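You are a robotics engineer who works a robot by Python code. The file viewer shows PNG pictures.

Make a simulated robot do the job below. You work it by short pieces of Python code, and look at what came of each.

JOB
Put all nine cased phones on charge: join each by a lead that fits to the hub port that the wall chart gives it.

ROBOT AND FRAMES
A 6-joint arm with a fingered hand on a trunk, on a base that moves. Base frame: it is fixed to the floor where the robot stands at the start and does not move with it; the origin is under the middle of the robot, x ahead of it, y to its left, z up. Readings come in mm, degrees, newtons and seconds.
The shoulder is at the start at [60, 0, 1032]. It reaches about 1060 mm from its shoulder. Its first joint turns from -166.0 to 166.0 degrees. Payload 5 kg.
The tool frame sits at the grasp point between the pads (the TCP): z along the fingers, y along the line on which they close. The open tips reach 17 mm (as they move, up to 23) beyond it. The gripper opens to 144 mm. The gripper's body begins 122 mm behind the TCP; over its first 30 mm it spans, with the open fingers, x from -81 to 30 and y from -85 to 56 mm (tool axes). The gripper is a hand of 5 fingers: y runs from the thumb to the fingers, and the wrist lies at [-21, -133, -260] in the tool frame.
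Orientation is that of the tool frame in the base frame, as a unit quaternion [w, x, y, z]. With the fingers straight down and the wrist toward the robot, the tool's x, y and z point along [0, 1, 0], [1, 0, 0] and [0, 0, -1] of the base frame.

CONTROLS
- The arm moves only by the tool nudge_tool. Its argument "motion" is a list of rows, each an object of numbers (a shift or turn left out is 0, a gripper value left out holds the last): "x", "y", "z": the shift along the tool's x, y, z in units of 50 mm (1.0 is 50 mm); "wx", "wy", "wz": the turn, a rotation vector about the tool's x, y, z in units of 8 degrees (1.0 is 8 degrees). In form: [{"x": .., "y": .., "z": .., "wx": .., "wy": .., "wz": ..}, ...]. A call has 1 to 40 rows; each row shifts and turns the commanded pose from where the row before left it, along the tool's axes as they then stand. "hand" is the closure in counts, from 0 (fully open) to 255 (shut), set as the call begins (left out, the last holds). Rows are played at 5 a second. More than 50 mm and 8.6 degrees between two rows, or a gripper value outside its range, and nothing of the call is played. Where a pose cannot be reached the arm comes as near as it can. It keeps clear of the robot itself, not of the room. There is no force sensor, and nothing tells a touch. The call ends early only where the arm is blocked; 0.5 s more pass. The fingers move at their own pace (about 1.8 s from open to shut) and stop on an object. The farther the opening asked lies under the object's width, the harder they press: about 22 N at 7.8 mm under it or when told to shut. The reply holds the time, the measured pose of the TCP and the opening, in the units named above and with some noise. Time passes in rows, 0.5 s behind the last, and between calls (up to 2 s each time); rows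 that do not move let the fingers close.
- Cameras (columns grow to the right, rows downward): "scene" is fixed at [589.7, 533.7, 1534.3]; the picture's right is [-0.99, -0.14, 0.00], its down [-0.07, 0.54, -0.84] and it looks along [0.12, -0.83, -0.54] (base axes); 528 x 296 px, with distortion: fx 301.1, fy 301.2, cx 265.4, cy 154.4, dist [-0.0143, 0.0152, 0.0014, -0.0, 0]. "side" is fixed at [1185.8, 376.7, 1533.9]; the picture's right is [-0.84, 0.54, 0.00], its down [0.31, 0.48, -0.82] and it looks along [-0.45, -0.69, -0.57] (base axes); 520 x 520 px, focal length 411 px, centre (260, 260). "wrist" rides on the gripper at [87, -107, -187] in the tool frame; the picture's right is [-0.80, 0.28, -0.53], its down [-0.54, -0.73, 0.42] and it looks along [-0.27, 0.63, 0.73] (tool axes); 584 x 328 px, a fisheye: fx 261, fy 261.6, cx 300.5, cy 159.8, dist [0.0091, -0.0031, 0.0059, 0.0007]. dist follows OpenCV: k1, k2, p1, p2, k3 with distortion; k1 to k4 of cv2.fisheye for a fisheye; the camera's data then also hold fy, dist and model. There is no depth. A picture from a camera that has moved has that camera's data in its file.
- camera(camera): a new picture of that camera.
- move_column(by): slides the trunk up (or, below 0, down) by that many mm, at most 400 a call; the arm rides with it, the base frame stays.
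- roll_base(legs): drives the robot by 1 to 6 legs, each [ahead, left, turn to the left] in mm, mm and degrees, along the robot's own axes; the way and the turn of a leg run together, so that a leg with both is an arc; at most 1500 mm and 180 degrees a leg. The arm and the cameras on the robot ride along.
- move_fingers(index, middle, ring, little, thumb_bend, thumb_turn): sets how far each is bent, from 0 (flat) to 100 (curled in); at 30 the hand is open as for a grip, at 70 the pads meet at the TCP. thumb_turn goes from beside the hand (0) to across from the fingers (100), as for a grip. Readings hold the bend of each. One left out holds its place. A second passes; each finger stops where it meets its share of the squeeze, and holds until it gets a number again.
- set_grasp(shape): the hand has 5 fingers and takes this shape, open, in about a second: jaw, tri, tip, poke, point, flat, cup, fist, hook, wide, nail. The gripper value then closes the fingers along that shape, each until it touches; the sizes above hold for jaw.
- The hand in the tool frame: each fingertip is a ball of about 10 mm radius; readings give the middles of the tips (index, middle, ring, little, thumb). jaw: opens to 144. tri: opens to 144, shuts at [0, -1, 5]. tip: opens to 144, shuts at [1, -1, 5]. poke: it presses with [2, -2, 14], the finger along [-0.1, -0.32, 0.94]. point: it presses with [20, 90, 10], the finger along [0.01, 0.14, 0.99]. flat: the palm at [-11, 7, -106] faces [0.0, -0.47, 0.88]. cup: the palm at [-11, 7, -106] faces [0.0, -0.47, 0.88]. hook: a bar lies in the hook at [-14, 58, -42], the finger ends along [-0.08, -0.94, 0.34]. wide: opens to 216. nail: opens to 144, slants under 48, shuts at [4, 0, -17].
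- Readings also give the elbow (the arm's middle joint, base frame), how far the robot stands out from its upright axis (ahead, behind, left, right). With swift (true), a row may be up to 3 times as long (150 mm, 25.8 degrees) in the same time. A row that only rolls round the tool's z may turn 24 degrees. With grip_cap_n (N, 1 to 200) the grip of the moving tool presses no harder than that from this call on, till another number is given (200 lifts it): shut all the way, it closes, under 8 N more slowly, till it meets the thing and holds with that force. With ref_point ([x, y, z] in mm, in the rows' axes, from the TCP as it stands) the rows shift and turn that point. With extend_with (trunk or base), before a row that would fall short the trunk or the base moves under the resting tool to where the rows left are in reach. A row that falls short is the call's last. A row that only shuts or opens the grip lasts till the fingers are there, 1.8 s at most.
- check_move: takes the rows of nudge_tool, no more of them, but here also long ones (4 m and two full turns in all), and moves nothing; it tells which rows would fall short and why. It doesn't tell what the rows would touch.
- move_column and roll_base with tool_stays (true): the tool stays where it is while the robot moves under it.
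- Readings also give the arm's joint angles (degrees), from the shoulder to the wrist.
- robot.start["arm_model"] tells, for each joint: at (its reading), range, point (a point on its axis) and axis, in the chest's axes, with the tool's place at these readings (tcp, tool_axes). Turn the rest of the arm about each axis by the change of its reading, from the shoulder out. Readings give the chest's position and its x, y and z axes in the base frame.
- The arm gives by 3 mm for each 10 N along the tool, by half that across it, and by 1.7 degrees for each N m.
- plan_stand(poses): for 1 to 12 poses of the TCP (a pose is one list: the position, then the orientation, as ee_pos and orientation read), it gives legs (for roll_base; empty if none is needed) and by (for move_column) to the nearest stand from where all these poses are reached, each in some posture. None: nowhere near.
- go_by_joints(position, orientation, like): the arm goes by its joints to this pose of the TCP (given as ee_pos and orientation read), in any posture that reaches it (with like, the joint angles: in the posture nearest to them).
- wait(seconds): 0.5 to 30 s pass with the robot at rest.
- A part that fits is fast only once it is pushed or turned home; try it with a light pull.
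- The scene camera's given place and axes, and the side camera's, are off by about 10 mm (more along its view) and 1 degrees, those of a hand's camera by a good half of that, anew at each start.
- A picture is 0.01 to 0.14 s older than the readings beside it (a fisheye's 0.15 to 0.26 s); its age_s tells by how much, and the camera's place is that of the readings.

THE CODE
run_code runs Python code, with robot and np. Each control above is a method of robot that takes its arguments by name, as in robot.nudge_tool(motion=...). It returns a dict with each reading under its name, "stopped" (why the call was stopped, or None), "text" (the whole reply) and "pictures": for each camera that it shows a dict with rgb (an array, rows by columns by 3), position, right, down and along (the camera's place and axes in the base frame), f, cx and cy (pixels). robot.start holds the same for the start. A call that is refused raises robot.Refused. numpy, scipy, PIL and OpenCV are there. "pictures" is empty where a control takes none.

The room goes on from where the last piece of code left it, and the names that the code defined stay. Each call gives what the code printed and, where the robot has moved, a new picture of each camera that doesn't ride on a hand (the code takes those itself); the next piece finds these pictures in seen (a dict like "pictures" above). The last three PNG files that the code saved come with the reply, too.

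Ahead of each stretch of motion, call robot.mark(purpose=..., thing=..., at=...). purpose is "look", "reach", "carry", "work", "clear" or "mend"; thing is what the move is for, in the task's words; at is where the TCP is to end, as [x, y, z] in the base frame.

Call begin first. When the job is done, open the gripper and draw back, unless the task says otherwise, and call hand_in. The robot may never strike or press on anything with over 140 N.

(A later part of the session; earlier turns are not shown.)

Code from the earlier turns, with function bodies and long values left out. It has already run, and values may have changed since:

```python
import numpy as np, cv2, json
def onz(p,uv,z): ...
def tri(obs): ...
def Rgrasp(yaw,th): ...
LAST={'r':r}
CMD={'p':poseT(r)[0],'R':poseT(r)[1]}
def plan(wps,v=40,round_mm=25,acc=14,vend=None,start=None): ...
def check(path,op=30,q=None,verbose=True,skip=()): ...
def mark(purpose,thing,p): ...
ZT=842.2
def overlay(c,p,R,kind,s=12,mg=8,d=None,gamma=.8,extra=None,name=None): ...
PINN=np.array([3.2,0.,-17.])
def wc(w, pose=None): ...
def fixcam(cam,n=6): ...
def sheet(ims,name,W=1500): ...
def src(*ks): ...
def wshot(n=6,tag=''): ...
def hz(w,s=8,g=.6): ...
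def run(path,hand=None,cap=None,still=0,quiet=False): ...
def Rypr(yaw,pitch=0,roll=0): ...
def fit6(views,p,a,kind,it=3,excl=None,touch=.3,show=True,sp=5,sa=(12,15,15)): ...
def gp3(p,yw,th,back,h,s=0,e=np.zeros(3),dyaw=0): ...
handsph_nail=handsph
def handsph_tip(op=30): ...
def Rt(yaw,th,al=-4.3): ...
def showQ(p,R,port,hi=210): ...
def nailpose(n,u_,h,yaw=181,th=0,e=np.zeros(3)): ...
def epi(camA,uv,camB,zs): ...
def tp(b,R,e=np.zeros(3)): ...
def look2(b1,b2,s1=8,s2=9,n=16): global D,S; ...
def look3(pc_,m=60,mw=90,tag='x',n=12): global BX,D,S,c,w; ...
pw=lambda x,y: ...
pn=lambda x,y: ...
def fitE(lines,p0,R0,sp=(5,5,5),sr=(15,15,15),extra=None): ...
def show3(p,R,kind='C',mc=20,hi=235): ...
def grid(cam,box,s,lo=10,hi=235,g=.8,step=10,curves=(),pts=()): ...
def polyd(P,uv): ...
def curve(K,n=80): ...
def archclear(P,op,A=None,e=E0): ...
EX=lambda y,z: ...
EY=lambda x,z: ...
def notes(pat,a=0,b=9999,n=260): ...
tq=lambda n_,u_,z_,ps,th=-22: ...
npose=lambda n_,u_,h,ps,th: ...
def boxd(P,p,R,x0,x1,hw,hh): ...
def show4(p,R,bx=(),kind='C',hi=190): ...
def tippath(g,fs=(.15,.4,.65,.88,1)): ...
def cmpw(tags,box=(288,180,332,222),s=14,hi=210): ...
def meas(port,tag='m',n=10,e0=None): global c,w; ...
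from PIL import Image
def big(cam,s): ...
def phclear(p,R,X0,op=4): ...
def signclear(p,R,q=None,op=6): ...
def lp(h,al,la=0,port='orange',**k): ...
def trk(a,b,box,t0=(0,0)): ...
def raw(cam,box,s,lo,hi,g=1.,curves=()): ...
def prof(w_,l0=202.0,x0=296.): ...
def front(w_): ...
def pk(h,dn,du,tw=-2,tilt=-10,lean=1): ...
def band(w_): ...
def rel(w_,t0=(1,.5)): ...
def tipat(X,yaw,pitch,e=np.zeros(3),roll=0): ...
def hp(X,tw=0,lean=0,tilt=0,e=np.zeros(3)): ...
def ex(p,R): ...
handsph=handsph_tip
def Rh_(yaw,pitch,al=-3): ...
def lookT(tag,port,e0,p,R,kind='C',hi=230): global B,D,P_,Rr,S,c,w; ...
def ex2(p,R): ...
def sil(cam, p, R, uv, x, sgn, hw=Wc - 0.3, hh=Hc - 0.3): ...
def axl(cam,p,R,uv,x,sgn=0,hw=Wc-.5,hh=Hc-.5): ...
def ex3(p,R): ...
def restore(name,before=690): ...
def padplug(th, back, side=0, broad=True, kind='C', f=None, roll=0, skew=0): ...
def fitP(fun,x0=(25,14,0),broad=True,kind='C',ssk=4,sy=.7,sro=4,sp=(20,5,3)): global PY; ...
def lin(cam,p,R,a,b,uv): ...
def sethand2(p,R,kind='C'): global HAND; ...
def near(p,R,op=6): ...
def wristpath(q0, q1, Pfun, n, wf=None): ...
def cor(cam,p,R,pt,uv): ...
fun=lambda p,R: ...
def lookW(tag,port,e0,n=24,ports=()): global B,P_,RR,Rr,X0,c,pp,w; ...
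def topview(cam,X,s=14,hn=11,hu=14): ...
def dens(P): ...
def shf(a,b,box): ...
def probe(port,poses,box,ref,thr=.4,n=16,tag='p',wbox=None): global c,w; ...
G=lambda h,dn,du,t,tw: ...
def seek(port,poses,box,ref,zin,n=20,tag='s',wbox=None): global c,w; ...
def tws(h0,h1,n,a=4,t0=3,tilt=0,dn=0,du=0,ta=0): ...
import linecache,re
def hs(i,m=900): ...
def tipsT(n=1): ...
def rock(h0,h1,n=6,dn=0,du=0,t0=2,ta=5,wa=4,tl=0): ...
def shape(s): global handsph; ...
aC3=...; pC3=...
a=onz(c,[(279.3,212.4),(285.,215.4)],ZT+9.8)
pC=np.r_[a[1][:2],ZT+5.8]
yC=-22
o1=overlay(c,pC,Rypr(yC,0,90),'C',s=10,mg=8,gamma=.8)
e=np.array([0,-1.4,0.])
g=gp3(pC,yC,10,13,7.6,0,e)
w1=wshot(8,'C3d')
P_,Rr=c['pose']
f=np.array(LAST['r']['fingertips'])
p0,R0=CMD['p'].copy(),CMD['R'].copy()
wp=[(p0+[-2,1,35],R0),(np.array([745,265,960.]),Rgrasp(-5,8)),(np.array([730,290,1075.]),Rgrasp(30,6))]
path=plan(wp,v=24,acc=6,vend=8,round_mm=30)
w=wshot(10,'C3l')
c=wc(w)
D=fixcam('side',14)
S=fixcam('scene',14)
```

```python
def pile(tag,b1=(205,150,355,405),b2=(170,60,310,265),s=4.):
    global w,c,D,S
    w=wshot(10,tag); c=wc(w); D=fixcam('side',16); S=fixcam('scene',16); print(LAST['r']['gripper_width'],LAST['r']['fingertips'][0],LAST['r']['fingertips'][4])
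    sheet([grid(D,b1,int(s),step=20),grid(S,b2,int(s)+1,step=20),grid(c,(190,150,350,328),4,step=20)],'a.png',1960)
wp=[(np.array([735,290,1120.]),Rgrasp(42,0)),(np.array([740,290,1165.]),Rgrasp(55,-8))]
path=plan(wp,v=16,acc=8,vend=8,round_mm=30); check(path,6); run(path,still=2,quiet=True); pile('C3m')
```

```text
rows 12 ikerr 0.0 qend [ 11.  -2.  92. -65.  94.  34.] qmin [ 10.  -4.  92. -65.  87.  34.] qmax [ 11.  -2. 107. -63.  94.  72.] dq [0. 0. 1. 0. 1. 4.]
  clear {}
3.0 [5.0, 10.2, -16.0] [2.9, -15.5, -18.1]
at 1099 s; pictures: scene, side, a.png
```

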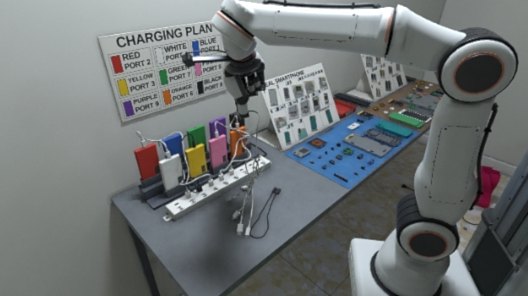

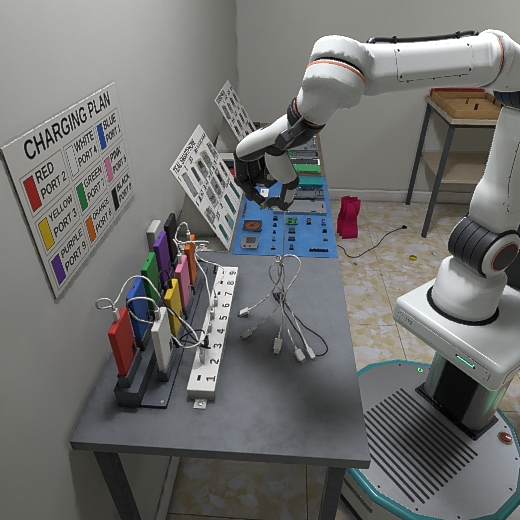

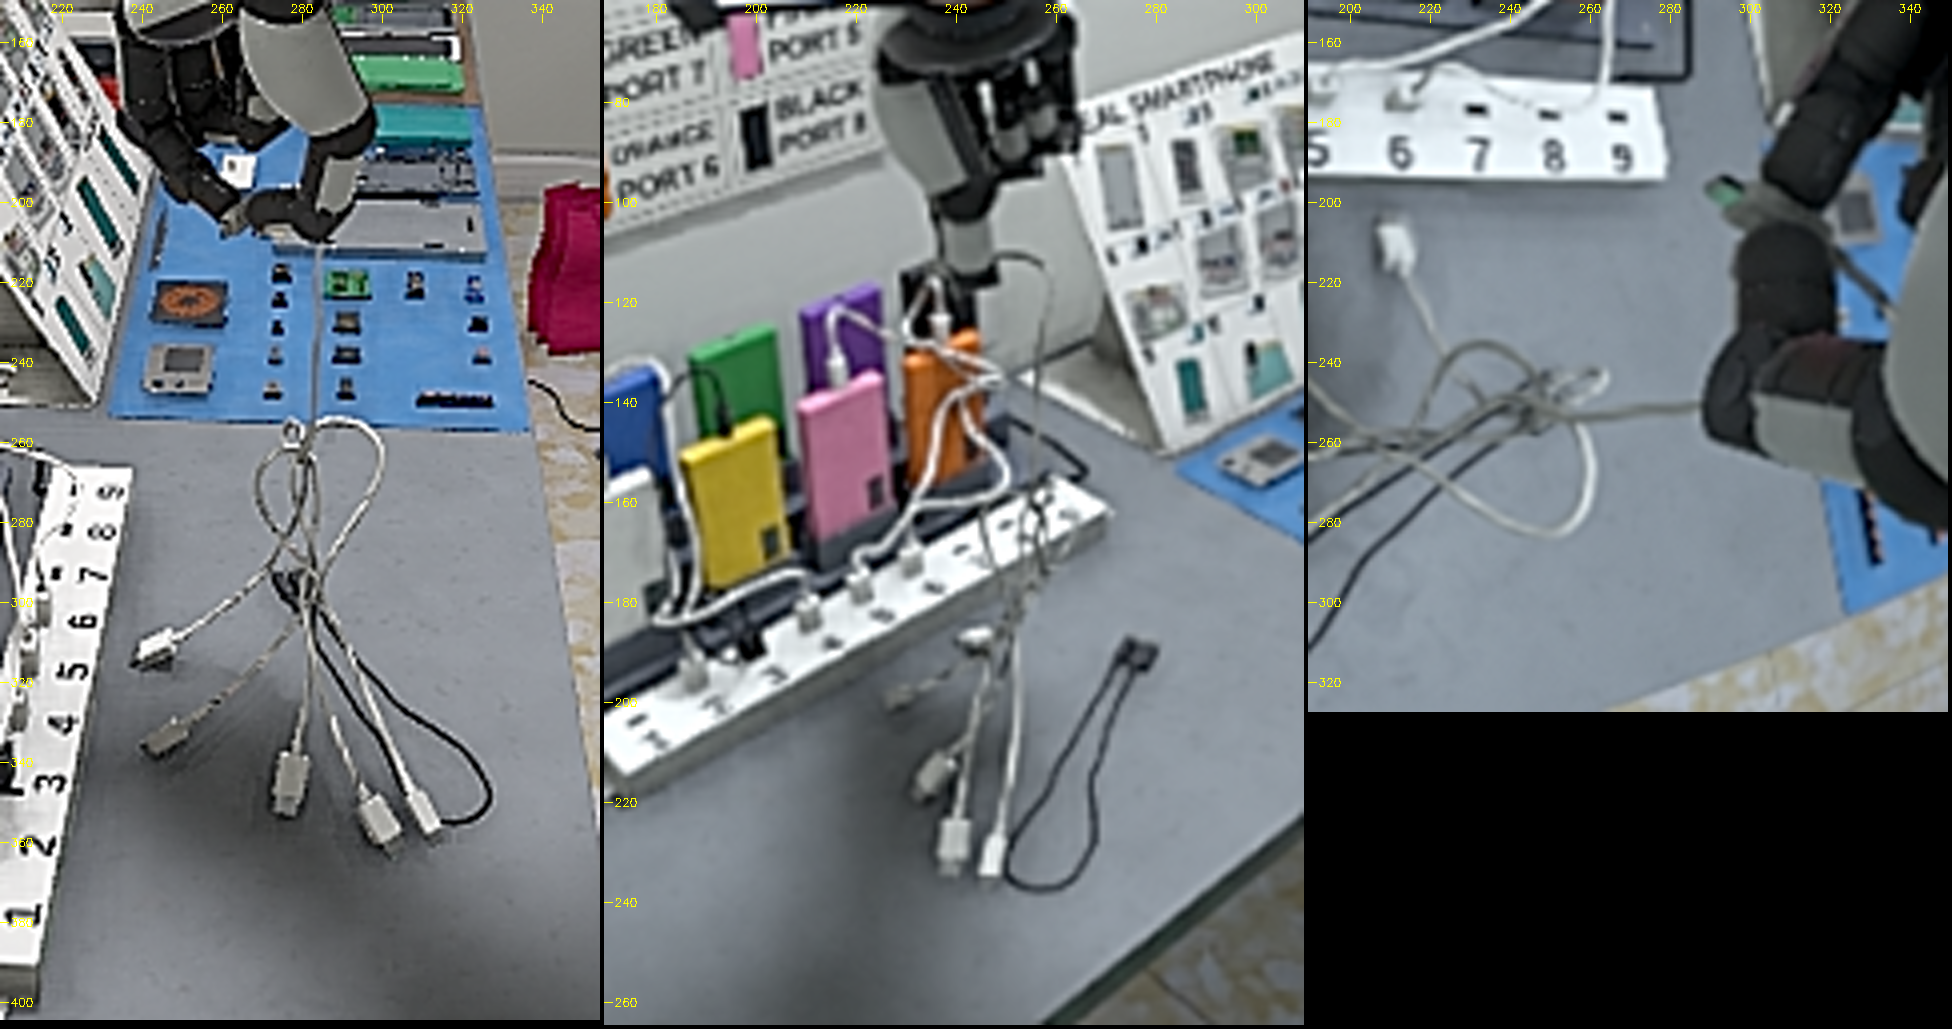

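```python
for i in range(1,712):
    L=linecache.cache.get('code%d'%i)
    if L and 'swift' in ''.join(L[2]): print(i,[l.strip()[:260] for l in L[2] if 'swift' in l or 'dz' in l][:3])
p0=CMD['p'].copy(); path=[(p0+[0,0,dz],Rgrasp(55+3*i,-8-1.2*i)) for i,dz in enumerate([12,40,20,55,30,65,40,75,50,70,70],1)]
check(path,6); run(path,still=3,quiet=True)
def pile(tag,b1=(235,200,335,370),b2=(205,100,295,250),b3=(170,190,310,320)):
    global w,c,D,S
    w=wshot(12,tag); c=wc(w); D=fixcam('side',20); S=fixcam('scene',20); print(LAST['r']['gripper_width'],LAST['r']['fingertips'][0],LAST['r']['fingertips'][4])
    sheet([grid(D,b1,6,step=20),grid(S,b2,6,step=20),grid(c,b3,5,step=20)],'a.png',1960)
pile('C3n')
```

```text
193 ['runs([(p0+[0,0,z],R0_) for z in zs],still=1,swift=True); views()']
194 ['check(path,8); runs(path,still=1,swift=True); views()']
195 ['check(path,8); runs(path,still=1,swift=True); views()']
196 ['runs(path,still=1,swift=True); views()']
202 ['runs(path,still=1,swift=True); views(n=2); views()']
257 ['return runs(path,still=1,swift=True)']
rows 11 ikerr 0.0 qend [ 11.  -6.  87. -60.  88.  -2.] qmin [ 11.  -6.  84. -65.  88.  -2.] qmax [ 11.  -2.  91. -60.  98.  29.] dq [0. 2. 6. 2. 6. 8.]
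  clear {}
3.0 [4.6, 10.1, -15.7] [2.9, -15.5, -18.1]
at 1103 s; pictures: scene, side, a.png
```

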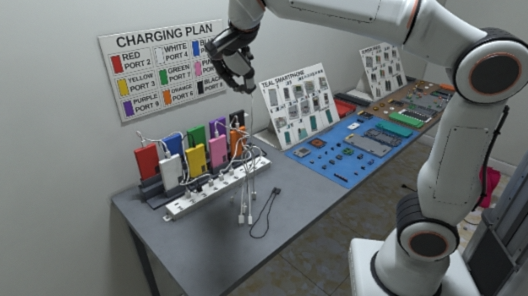

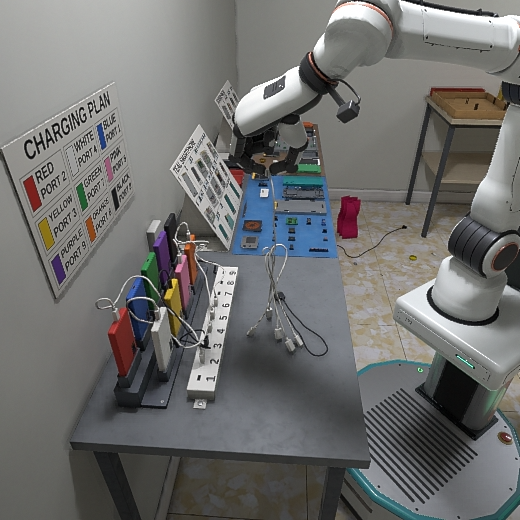

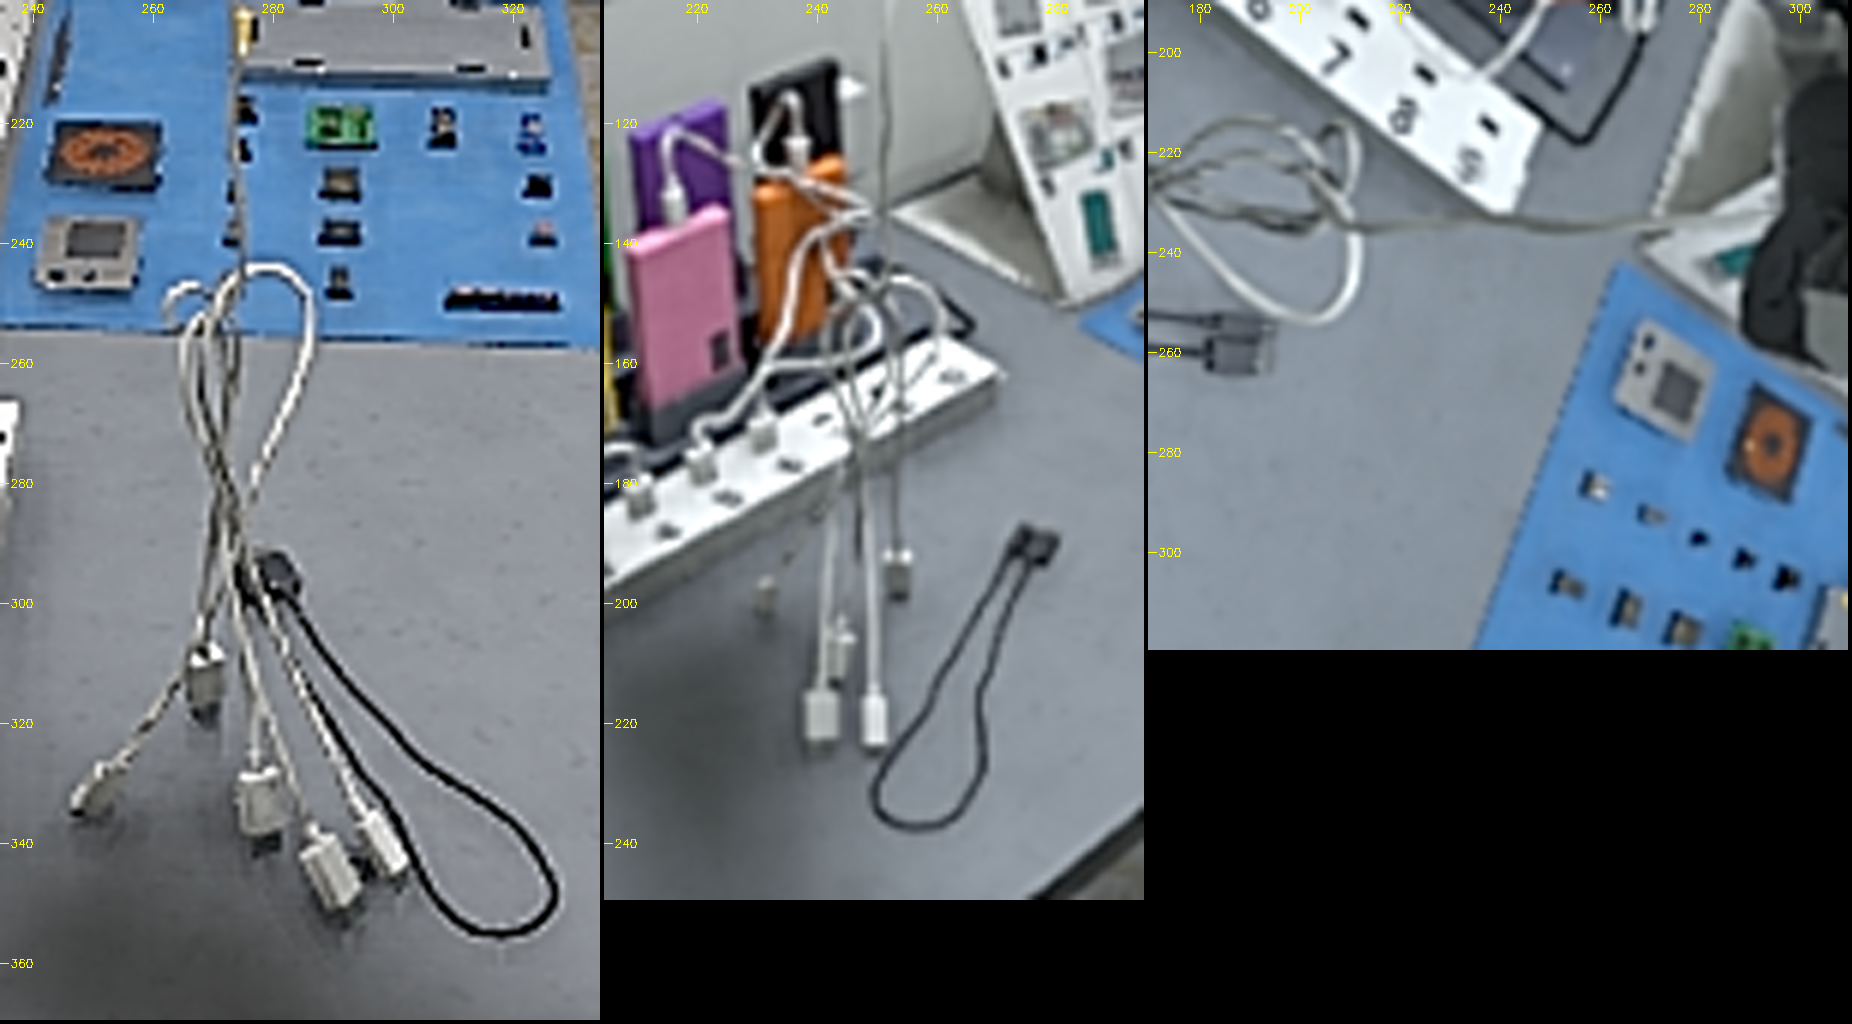

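```python
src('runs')
p0,R0=CMD['p'].copy(),CMD['R'].copy(); path=[(p0+[0,0,dz],R0) for dz in [-10,35,-5,42,2,50,10,58,18,66,26,74,34,82,45,90,85]]
check(path,6); run(path,still=3,quiet=True); pile('C3o')
```

```text
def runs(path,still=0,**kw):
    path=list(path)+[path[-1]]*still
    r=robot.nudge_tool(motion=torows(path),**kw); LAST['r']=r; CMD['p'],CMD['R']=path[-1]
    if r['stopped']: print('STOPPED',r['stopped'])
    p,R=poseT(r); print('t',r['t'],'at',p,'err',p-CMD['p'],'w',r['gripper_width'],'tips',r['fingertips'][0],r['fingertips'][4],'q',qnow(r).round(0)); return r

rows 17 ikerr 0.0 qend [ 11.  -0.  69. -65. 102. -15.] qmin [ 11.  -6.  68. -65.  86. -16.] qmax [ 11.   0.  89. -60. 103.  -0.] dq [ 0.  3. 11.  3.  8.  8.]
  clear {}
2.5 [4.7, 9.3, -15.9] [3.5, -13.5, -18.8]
at 1107 s; pictures: scene, side, a.png
```

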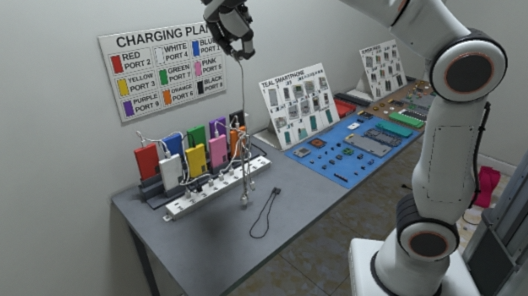

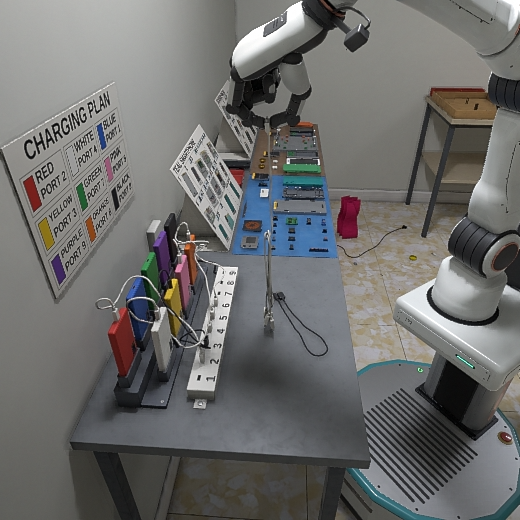

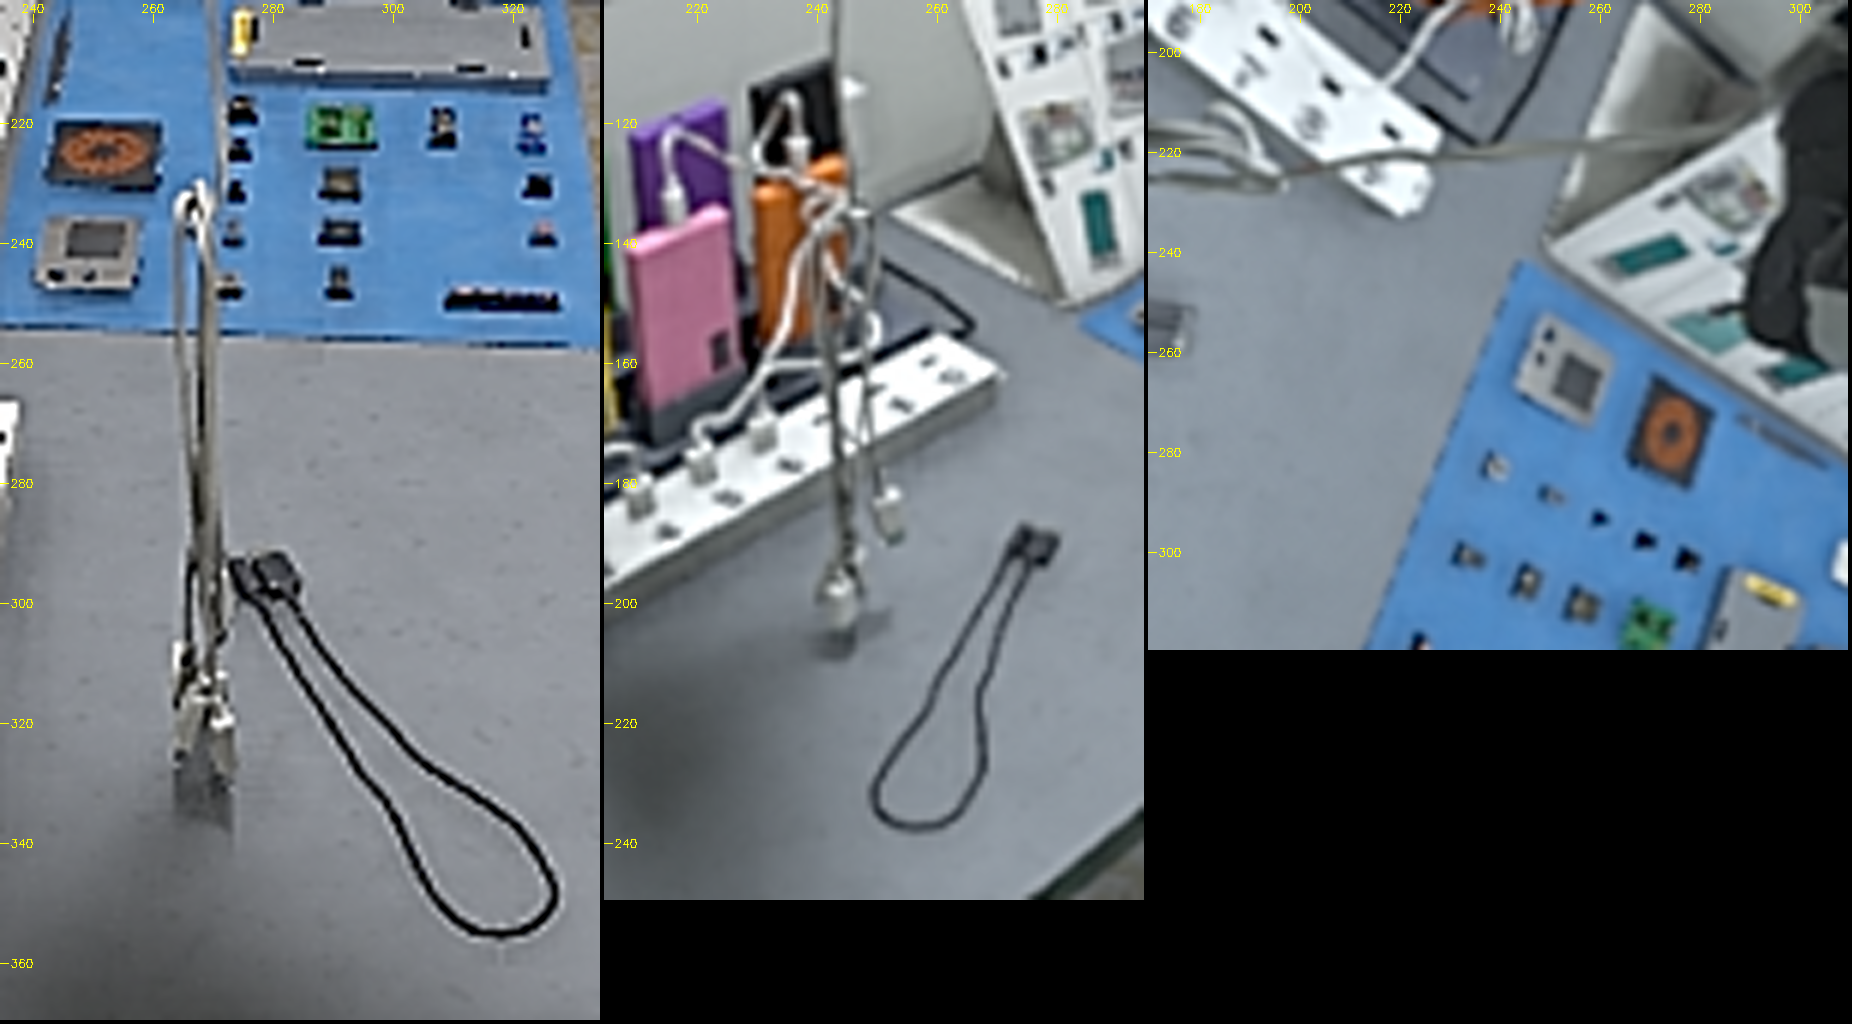

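```python
print(onz(D,[(150,451.5),(250,458),(330,463)],ZT).round(0))
npz=lambda x,yaw,th:(np.array(x,float)-Rgrasp(yaw,th)@PINN,Rgrasp(yaw,th))
wp=[npz([752,232,1325],90,-20),npz([755,250,1270],90,-18),npz([755,345,1190],90,-15),npz([755,425,1090],90,-10),npz([755,545,1000],90,-3),npz([755,635,900],90,4),npz([755,652,ZT+12],90,6)]
path=plan(wp,v=30,acc=8,vend=6,round_mm=40); _,wo,_=check(path,6)
run(path[:20],cap=9,quiet=True) if len(path)>36 else None
run(path[20:] if len(path)>36 else path,still=2,quiet=True)
w=wshot(12,'C3p'); c=wc(w); D=fixcam('side',20); print(LAST['r']['gripper_width'],LAST['r']['fingertips'][0],LAST['r']['fingertips'][4])
sheet([grid(D,(205,280,345,500),4,step=20),grid(c,(230,140,400,290),6,step=20)],'a.png',1960)
```

```text
[[929. 619. 842.]
 [750. 620. 842.]
 [611. 620. 842.]]
rows 27 ikerr 0.0 qend [-11.  30.  98. -59.  36.  79.] qmin [-11.  -7.  70. -63.  36. -18.] qmax [ 21.  30. 102. -50. 101.  79.] dq [4. 3. 5. 5. 6. 5.]
  clear {'table': (21.5, 21, 26)}
0.0 [5.7, 6.5, -17.0] [2.7, -9.9, -18.9]
at 1114 s; pictures: scene, side, a.png
```

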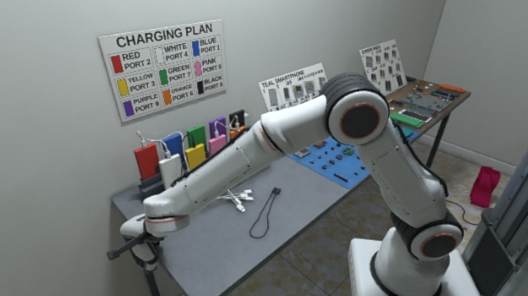

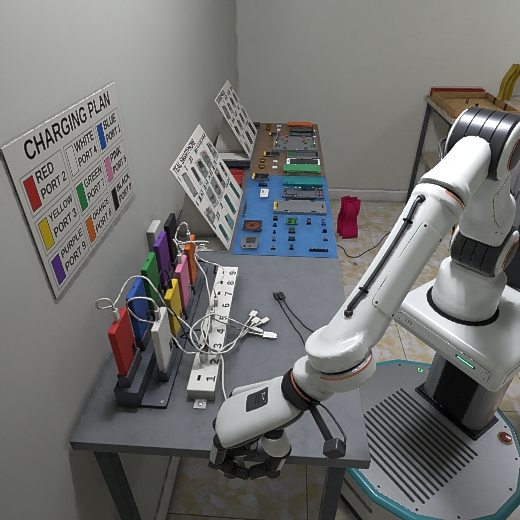

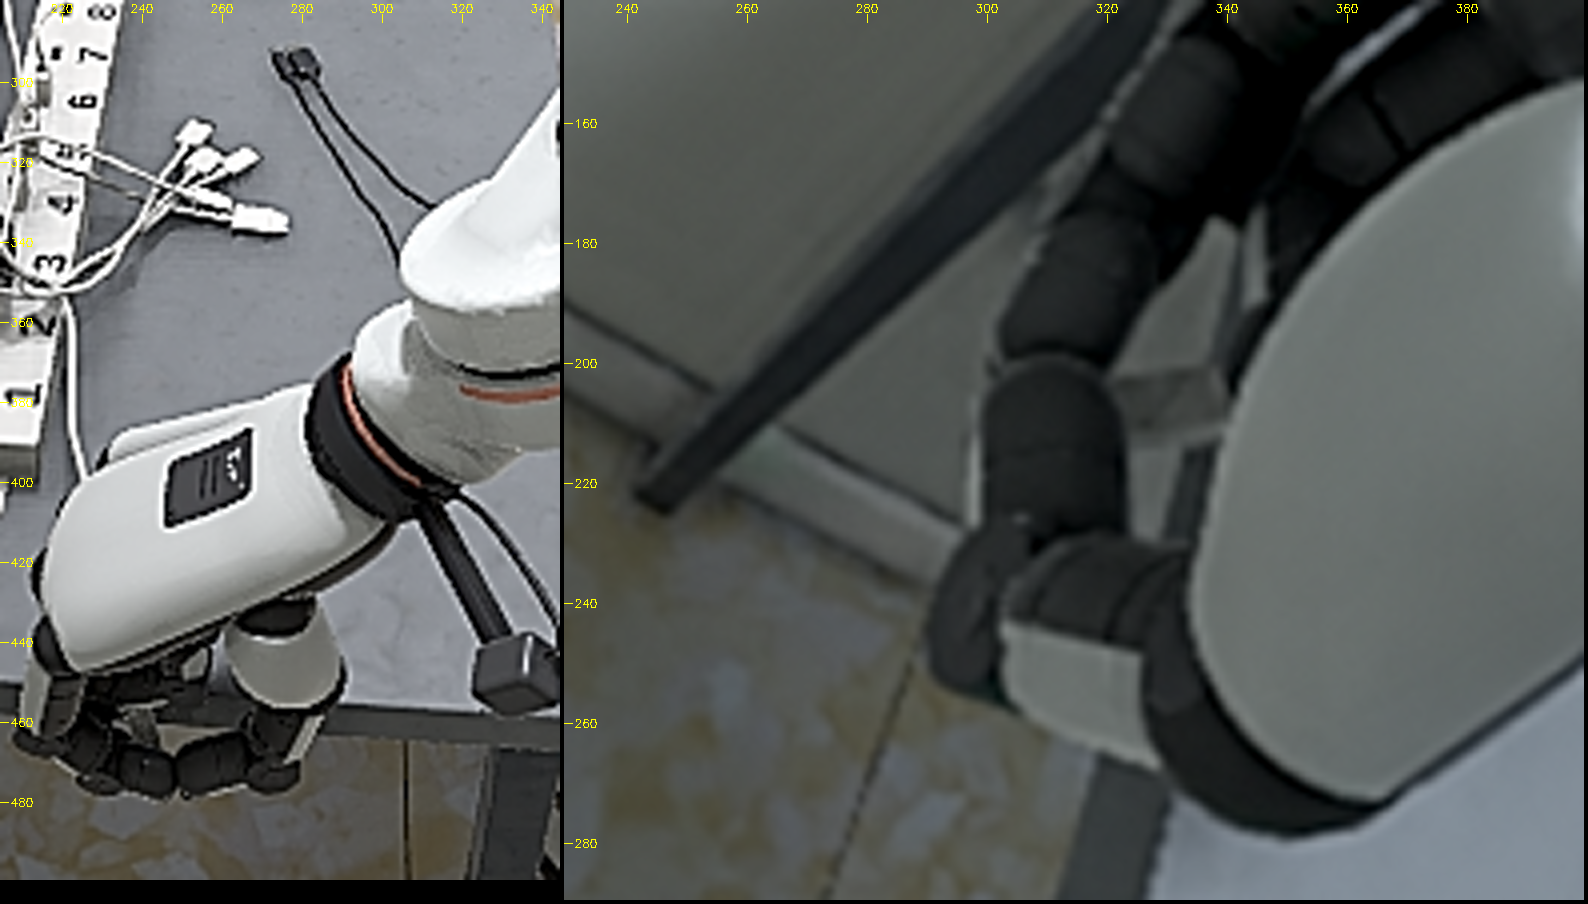

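```python
mark('mend','white leads that fell over the hub',[720,470,1010])
wp=[npz([745,630,930],90,3),npz([735,470,1000],90,0)]; path=plan(wp,v=40,acc=12,vend=10,round_mm=40); check(path,24); run(path,hand=212,cap=5,still=2,quiet=True)
w=wshot(16,'F0'); c=wc(w); D=fixcam('side',24); S=fixcam('scene',24)
Image.fromarray(cv2.resize(np.clip(255*(w['avg'][:,:440]/255.)**.9,0,255).astype(np.uint8),None,fx=4,fy=4,interpolation=cv2.INTER_CUBIC)).save('b.png')
sheet([grid(D,(140,270,290,440),7,step=10),grid(S,(150,140,270,250),7,step=10)],'a.png',1960)
```

```text
rows 9 ikerr 0.0 qend [  1.   2. 114. -46.  45.  47.] qmin [-11.   2.  98. -58.  37.  47.] qmax [  1.  29. 114. -46.  45.  77.] dq [3. 5. 4. 2. 4. 6.]
  clear {'table': (28.9, 11, 0)}
at 1116 s; pictures: scene, side, b.png, a.png
```

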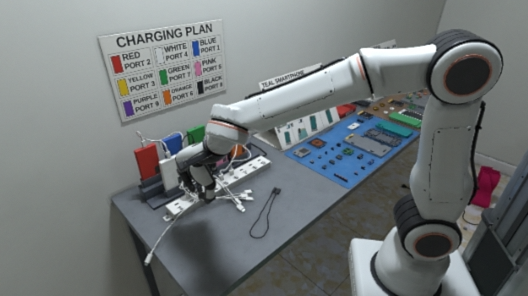

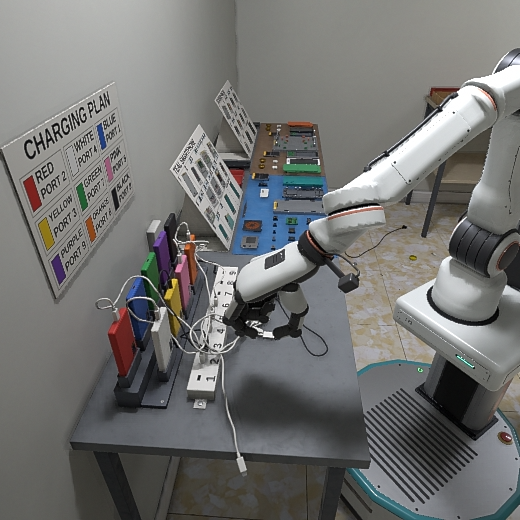

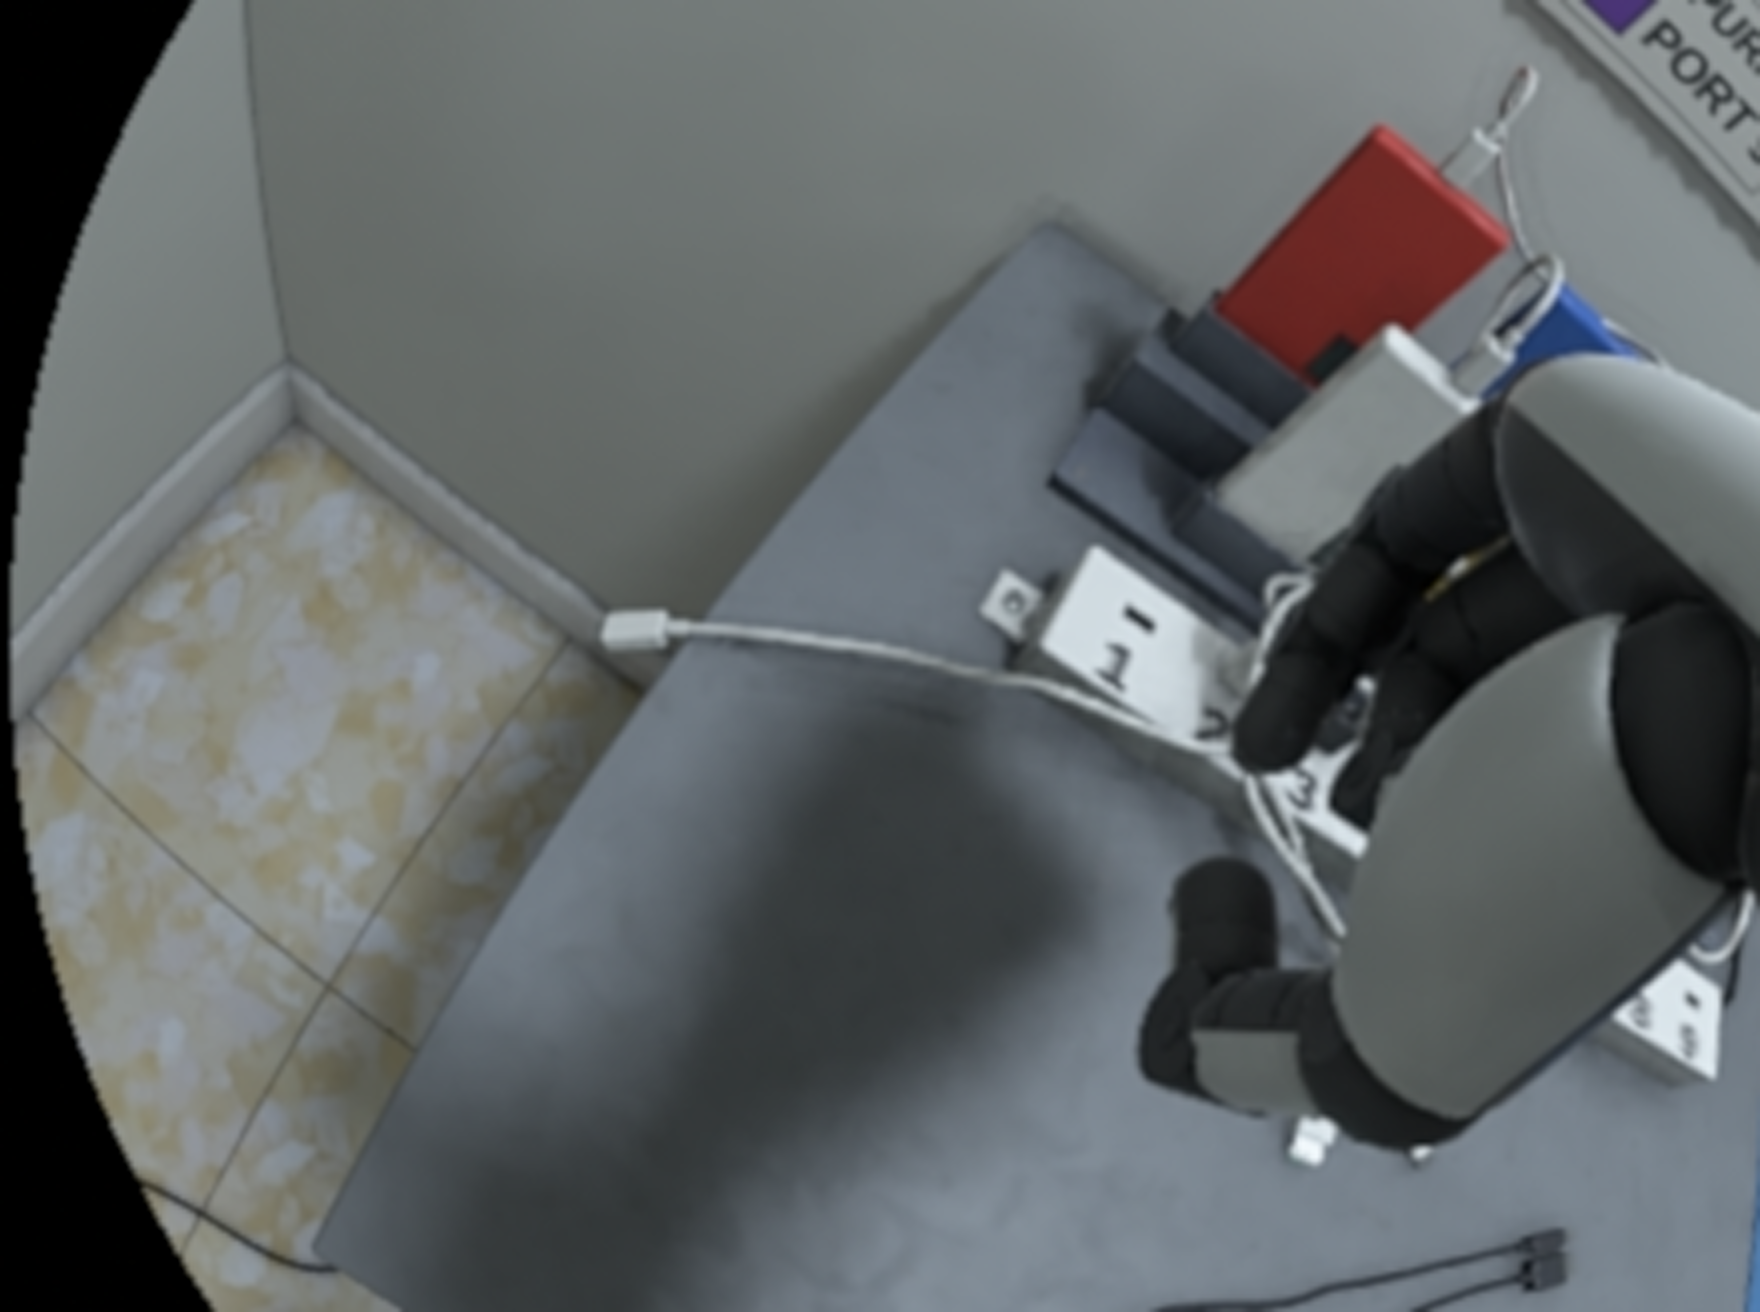

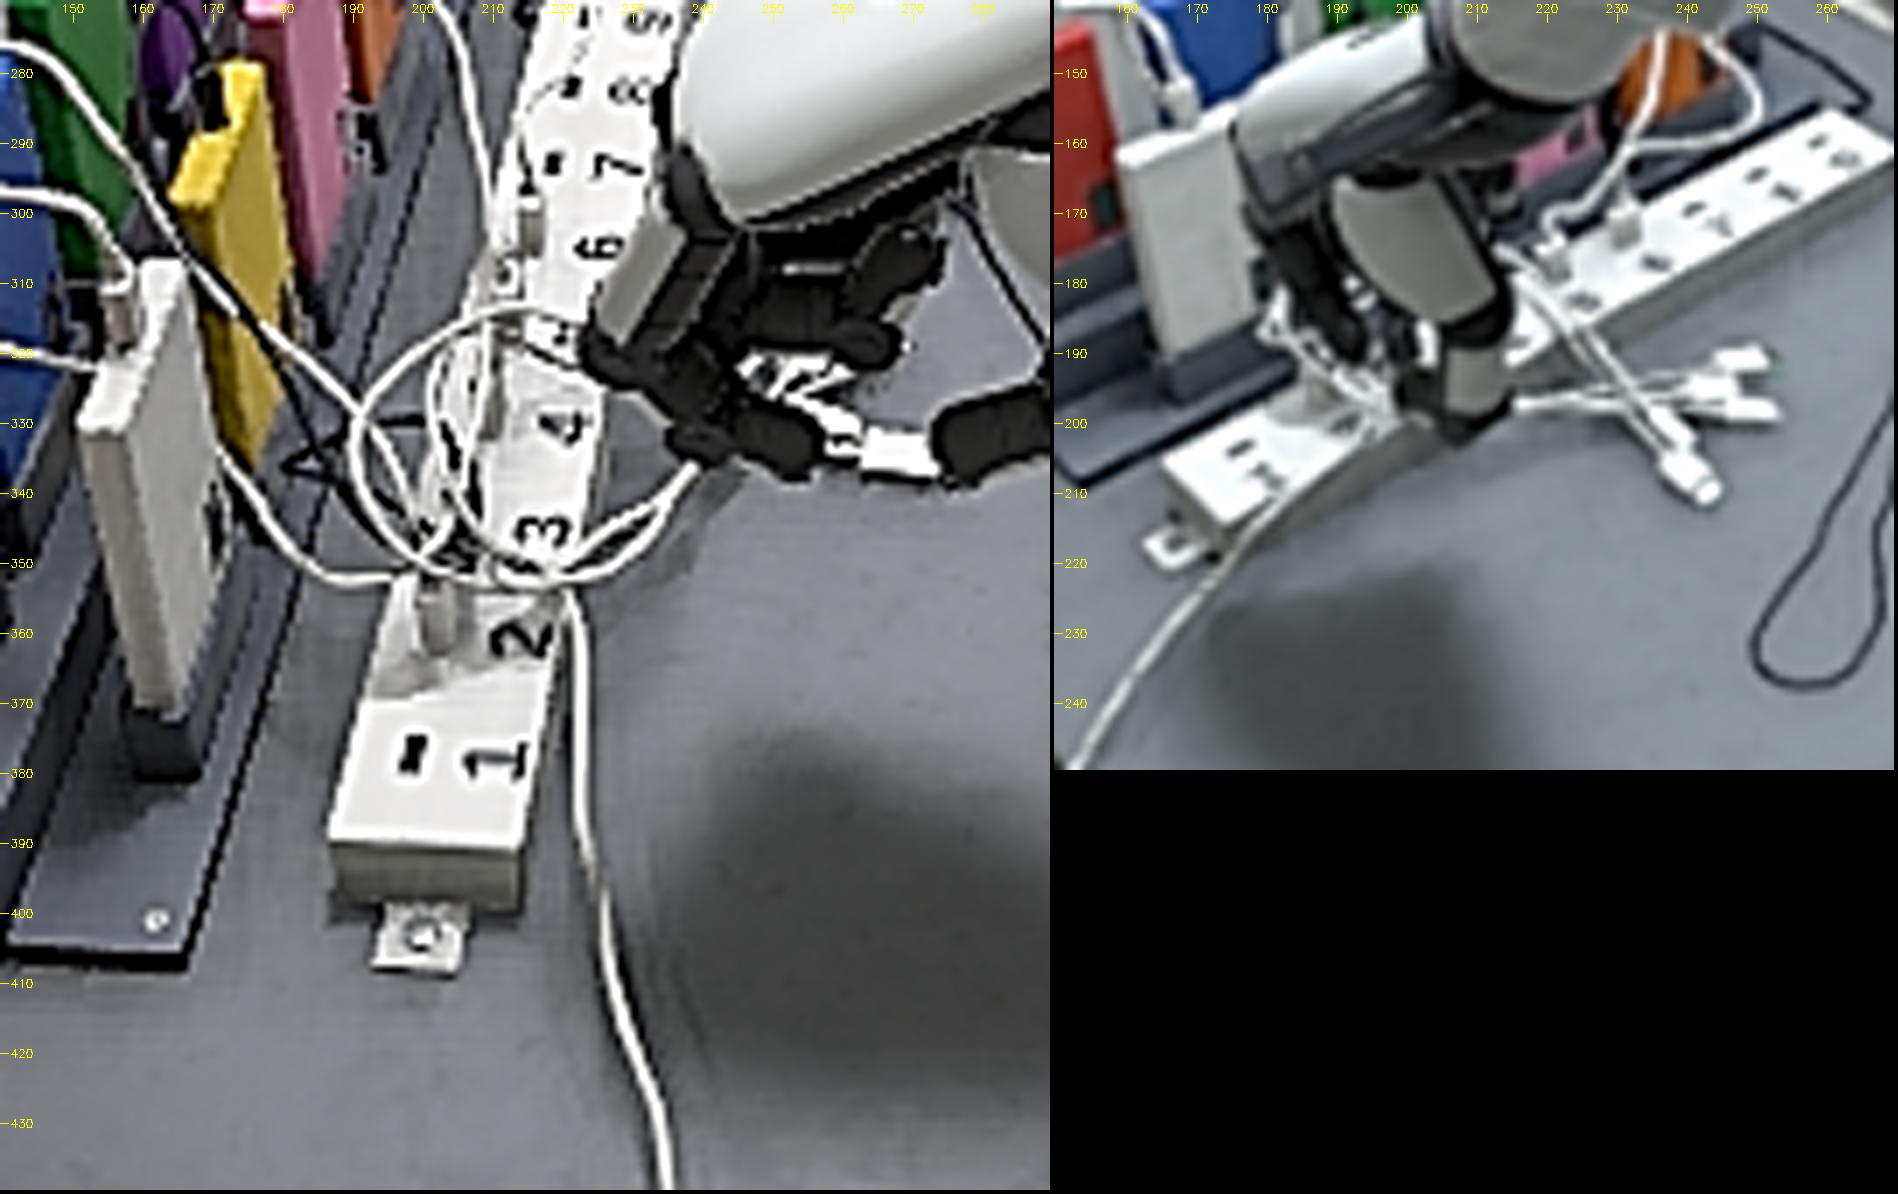

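```python
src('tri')
fr=tri([(c,(151,158)),(D,(243.5,472)),(S,(146.5,263.5))]); re_=tri([(c,(167,156)),(D,(240,458)),(S,(150.5,254))]); print(fr,re_)
sheet([grid(c,(142,144,182,170),22,step=5),grid(D,(230,450,254,482),18,step=5),grid(S,(138,248,160,272),24,step=5)],'a.png',1960)
```

```text
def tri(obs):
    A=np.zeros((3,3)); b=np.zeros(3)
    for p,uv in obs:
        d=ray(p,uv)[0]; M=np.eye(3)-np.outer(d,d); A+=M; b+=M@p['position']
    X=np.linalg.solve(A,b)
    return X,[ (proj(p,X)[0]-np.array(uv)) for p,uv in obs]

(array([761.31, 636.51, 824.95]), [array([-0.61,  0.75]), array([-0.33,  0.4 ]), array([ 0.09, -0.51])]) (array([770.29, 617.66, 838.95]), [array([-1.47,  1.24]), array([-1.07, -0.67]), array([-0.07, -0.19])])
at 1116 s; pictures: a.png
```

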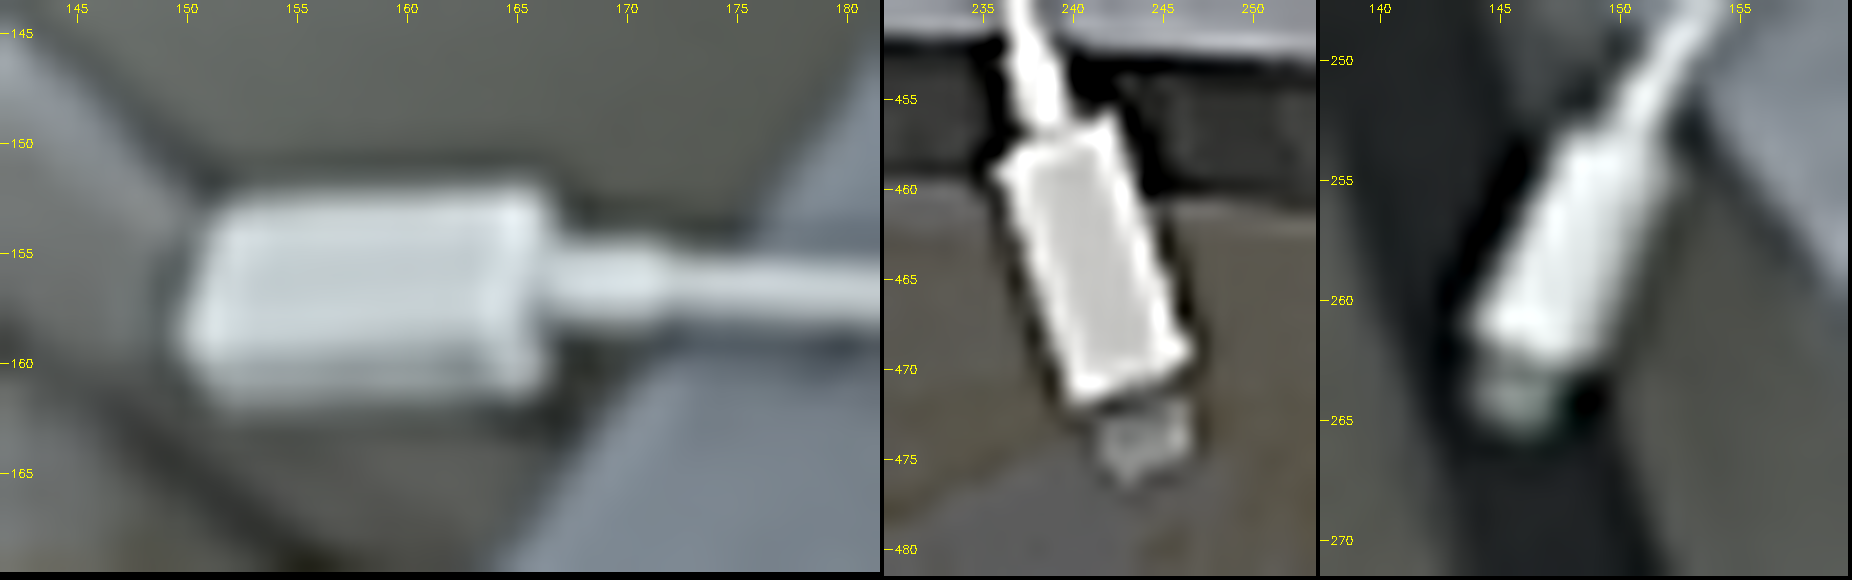

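```python
cF=c; p3,a3=fit6([cF,D,S],fr[0],[115,32,0],'C',touch=1e3,show=False,sp=3,sa=(8,8,12))
if np.linalg.norm(p3-fr[0])>4: p3,a3=fr[0].copy(),np.array([115,32,0.])
R3=Rypr(*a3); Gc=p3-R3[:,0]*12; print(Gc.round(1)); Rg=Rt(103,10,-3)
hv=tp(Gc-Rg[:,0]*20-Rg[:,2]*32,Rg); path=plan([tp(Gc+[-8,-50,90],Rt(100,6,-3)),hv],v=40,acc=12,vend=6,round_mm=30)
mark('reach','phone plug of the black phone\'s lead, over the table\'s end',tp(Gc,Rg)[0]); shape('tip'); check(path,26); run(path,hand=210,cap=5,still=1,quiet=True)
w=wshot(14,'G0'); c=wc(w); cG=c; print((c['pose'][0]-CMD['p']).round(1),LAST['r']['gripper_width'],LAST['r']['fingertips'])
p4,a4=fit6([cG,cF],p3,a3,'C',touch=1e3,show=False,sp=3,sa=(6,6,10))
sheet([overlay(cG,p3,R3,'C',s=12,mg=8),overlay(cG,p4,Rypr(*a4),'C',s=12,mg=8),overlay(cF,p4,Rypr(*a4),'C',s=14,mg=4),overlay(D,p4,Rypr(*a4),'C',s=14,mg=4),grid(cG,(230,150,380,290),5,step=20)],'a.png',1900)
```

```text
fit6 [761.4 635.7 828.9] h -13.3 ypr [116.5  30.5   4.1] rms 8.7 low -18.0
[765.6 627.3 831.3]
rows 8 ikerr 0.0 qend [ -1.  22. 108. -48.  15.  65.] qmin [ -2.   3. 108. -48.  15.  47.] qmax [  1.  22. 113. -45.  43.  65.] dq [1. 4. 2. 1. 6. 4.]
  clear {'table': (5.0, 11, 7), 'hub': (43.6, 43, 7)}
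[-2.3 -0.5 -3.2] 26.1 [[0.3, 21.6, 5.9], [-11.9, -5.1, -68.5], [-35.7, -10.3, -79.1], [-51.2, -12.3, -87.8], [0.4, -23.8, 3.9]]
fit6 [767.8 638.5 815.6] h -26.6 ypr [116.   30.4   9.5] rms 5.5 low -31.6
at 1119 s; pictures: scene, side, a.png
```

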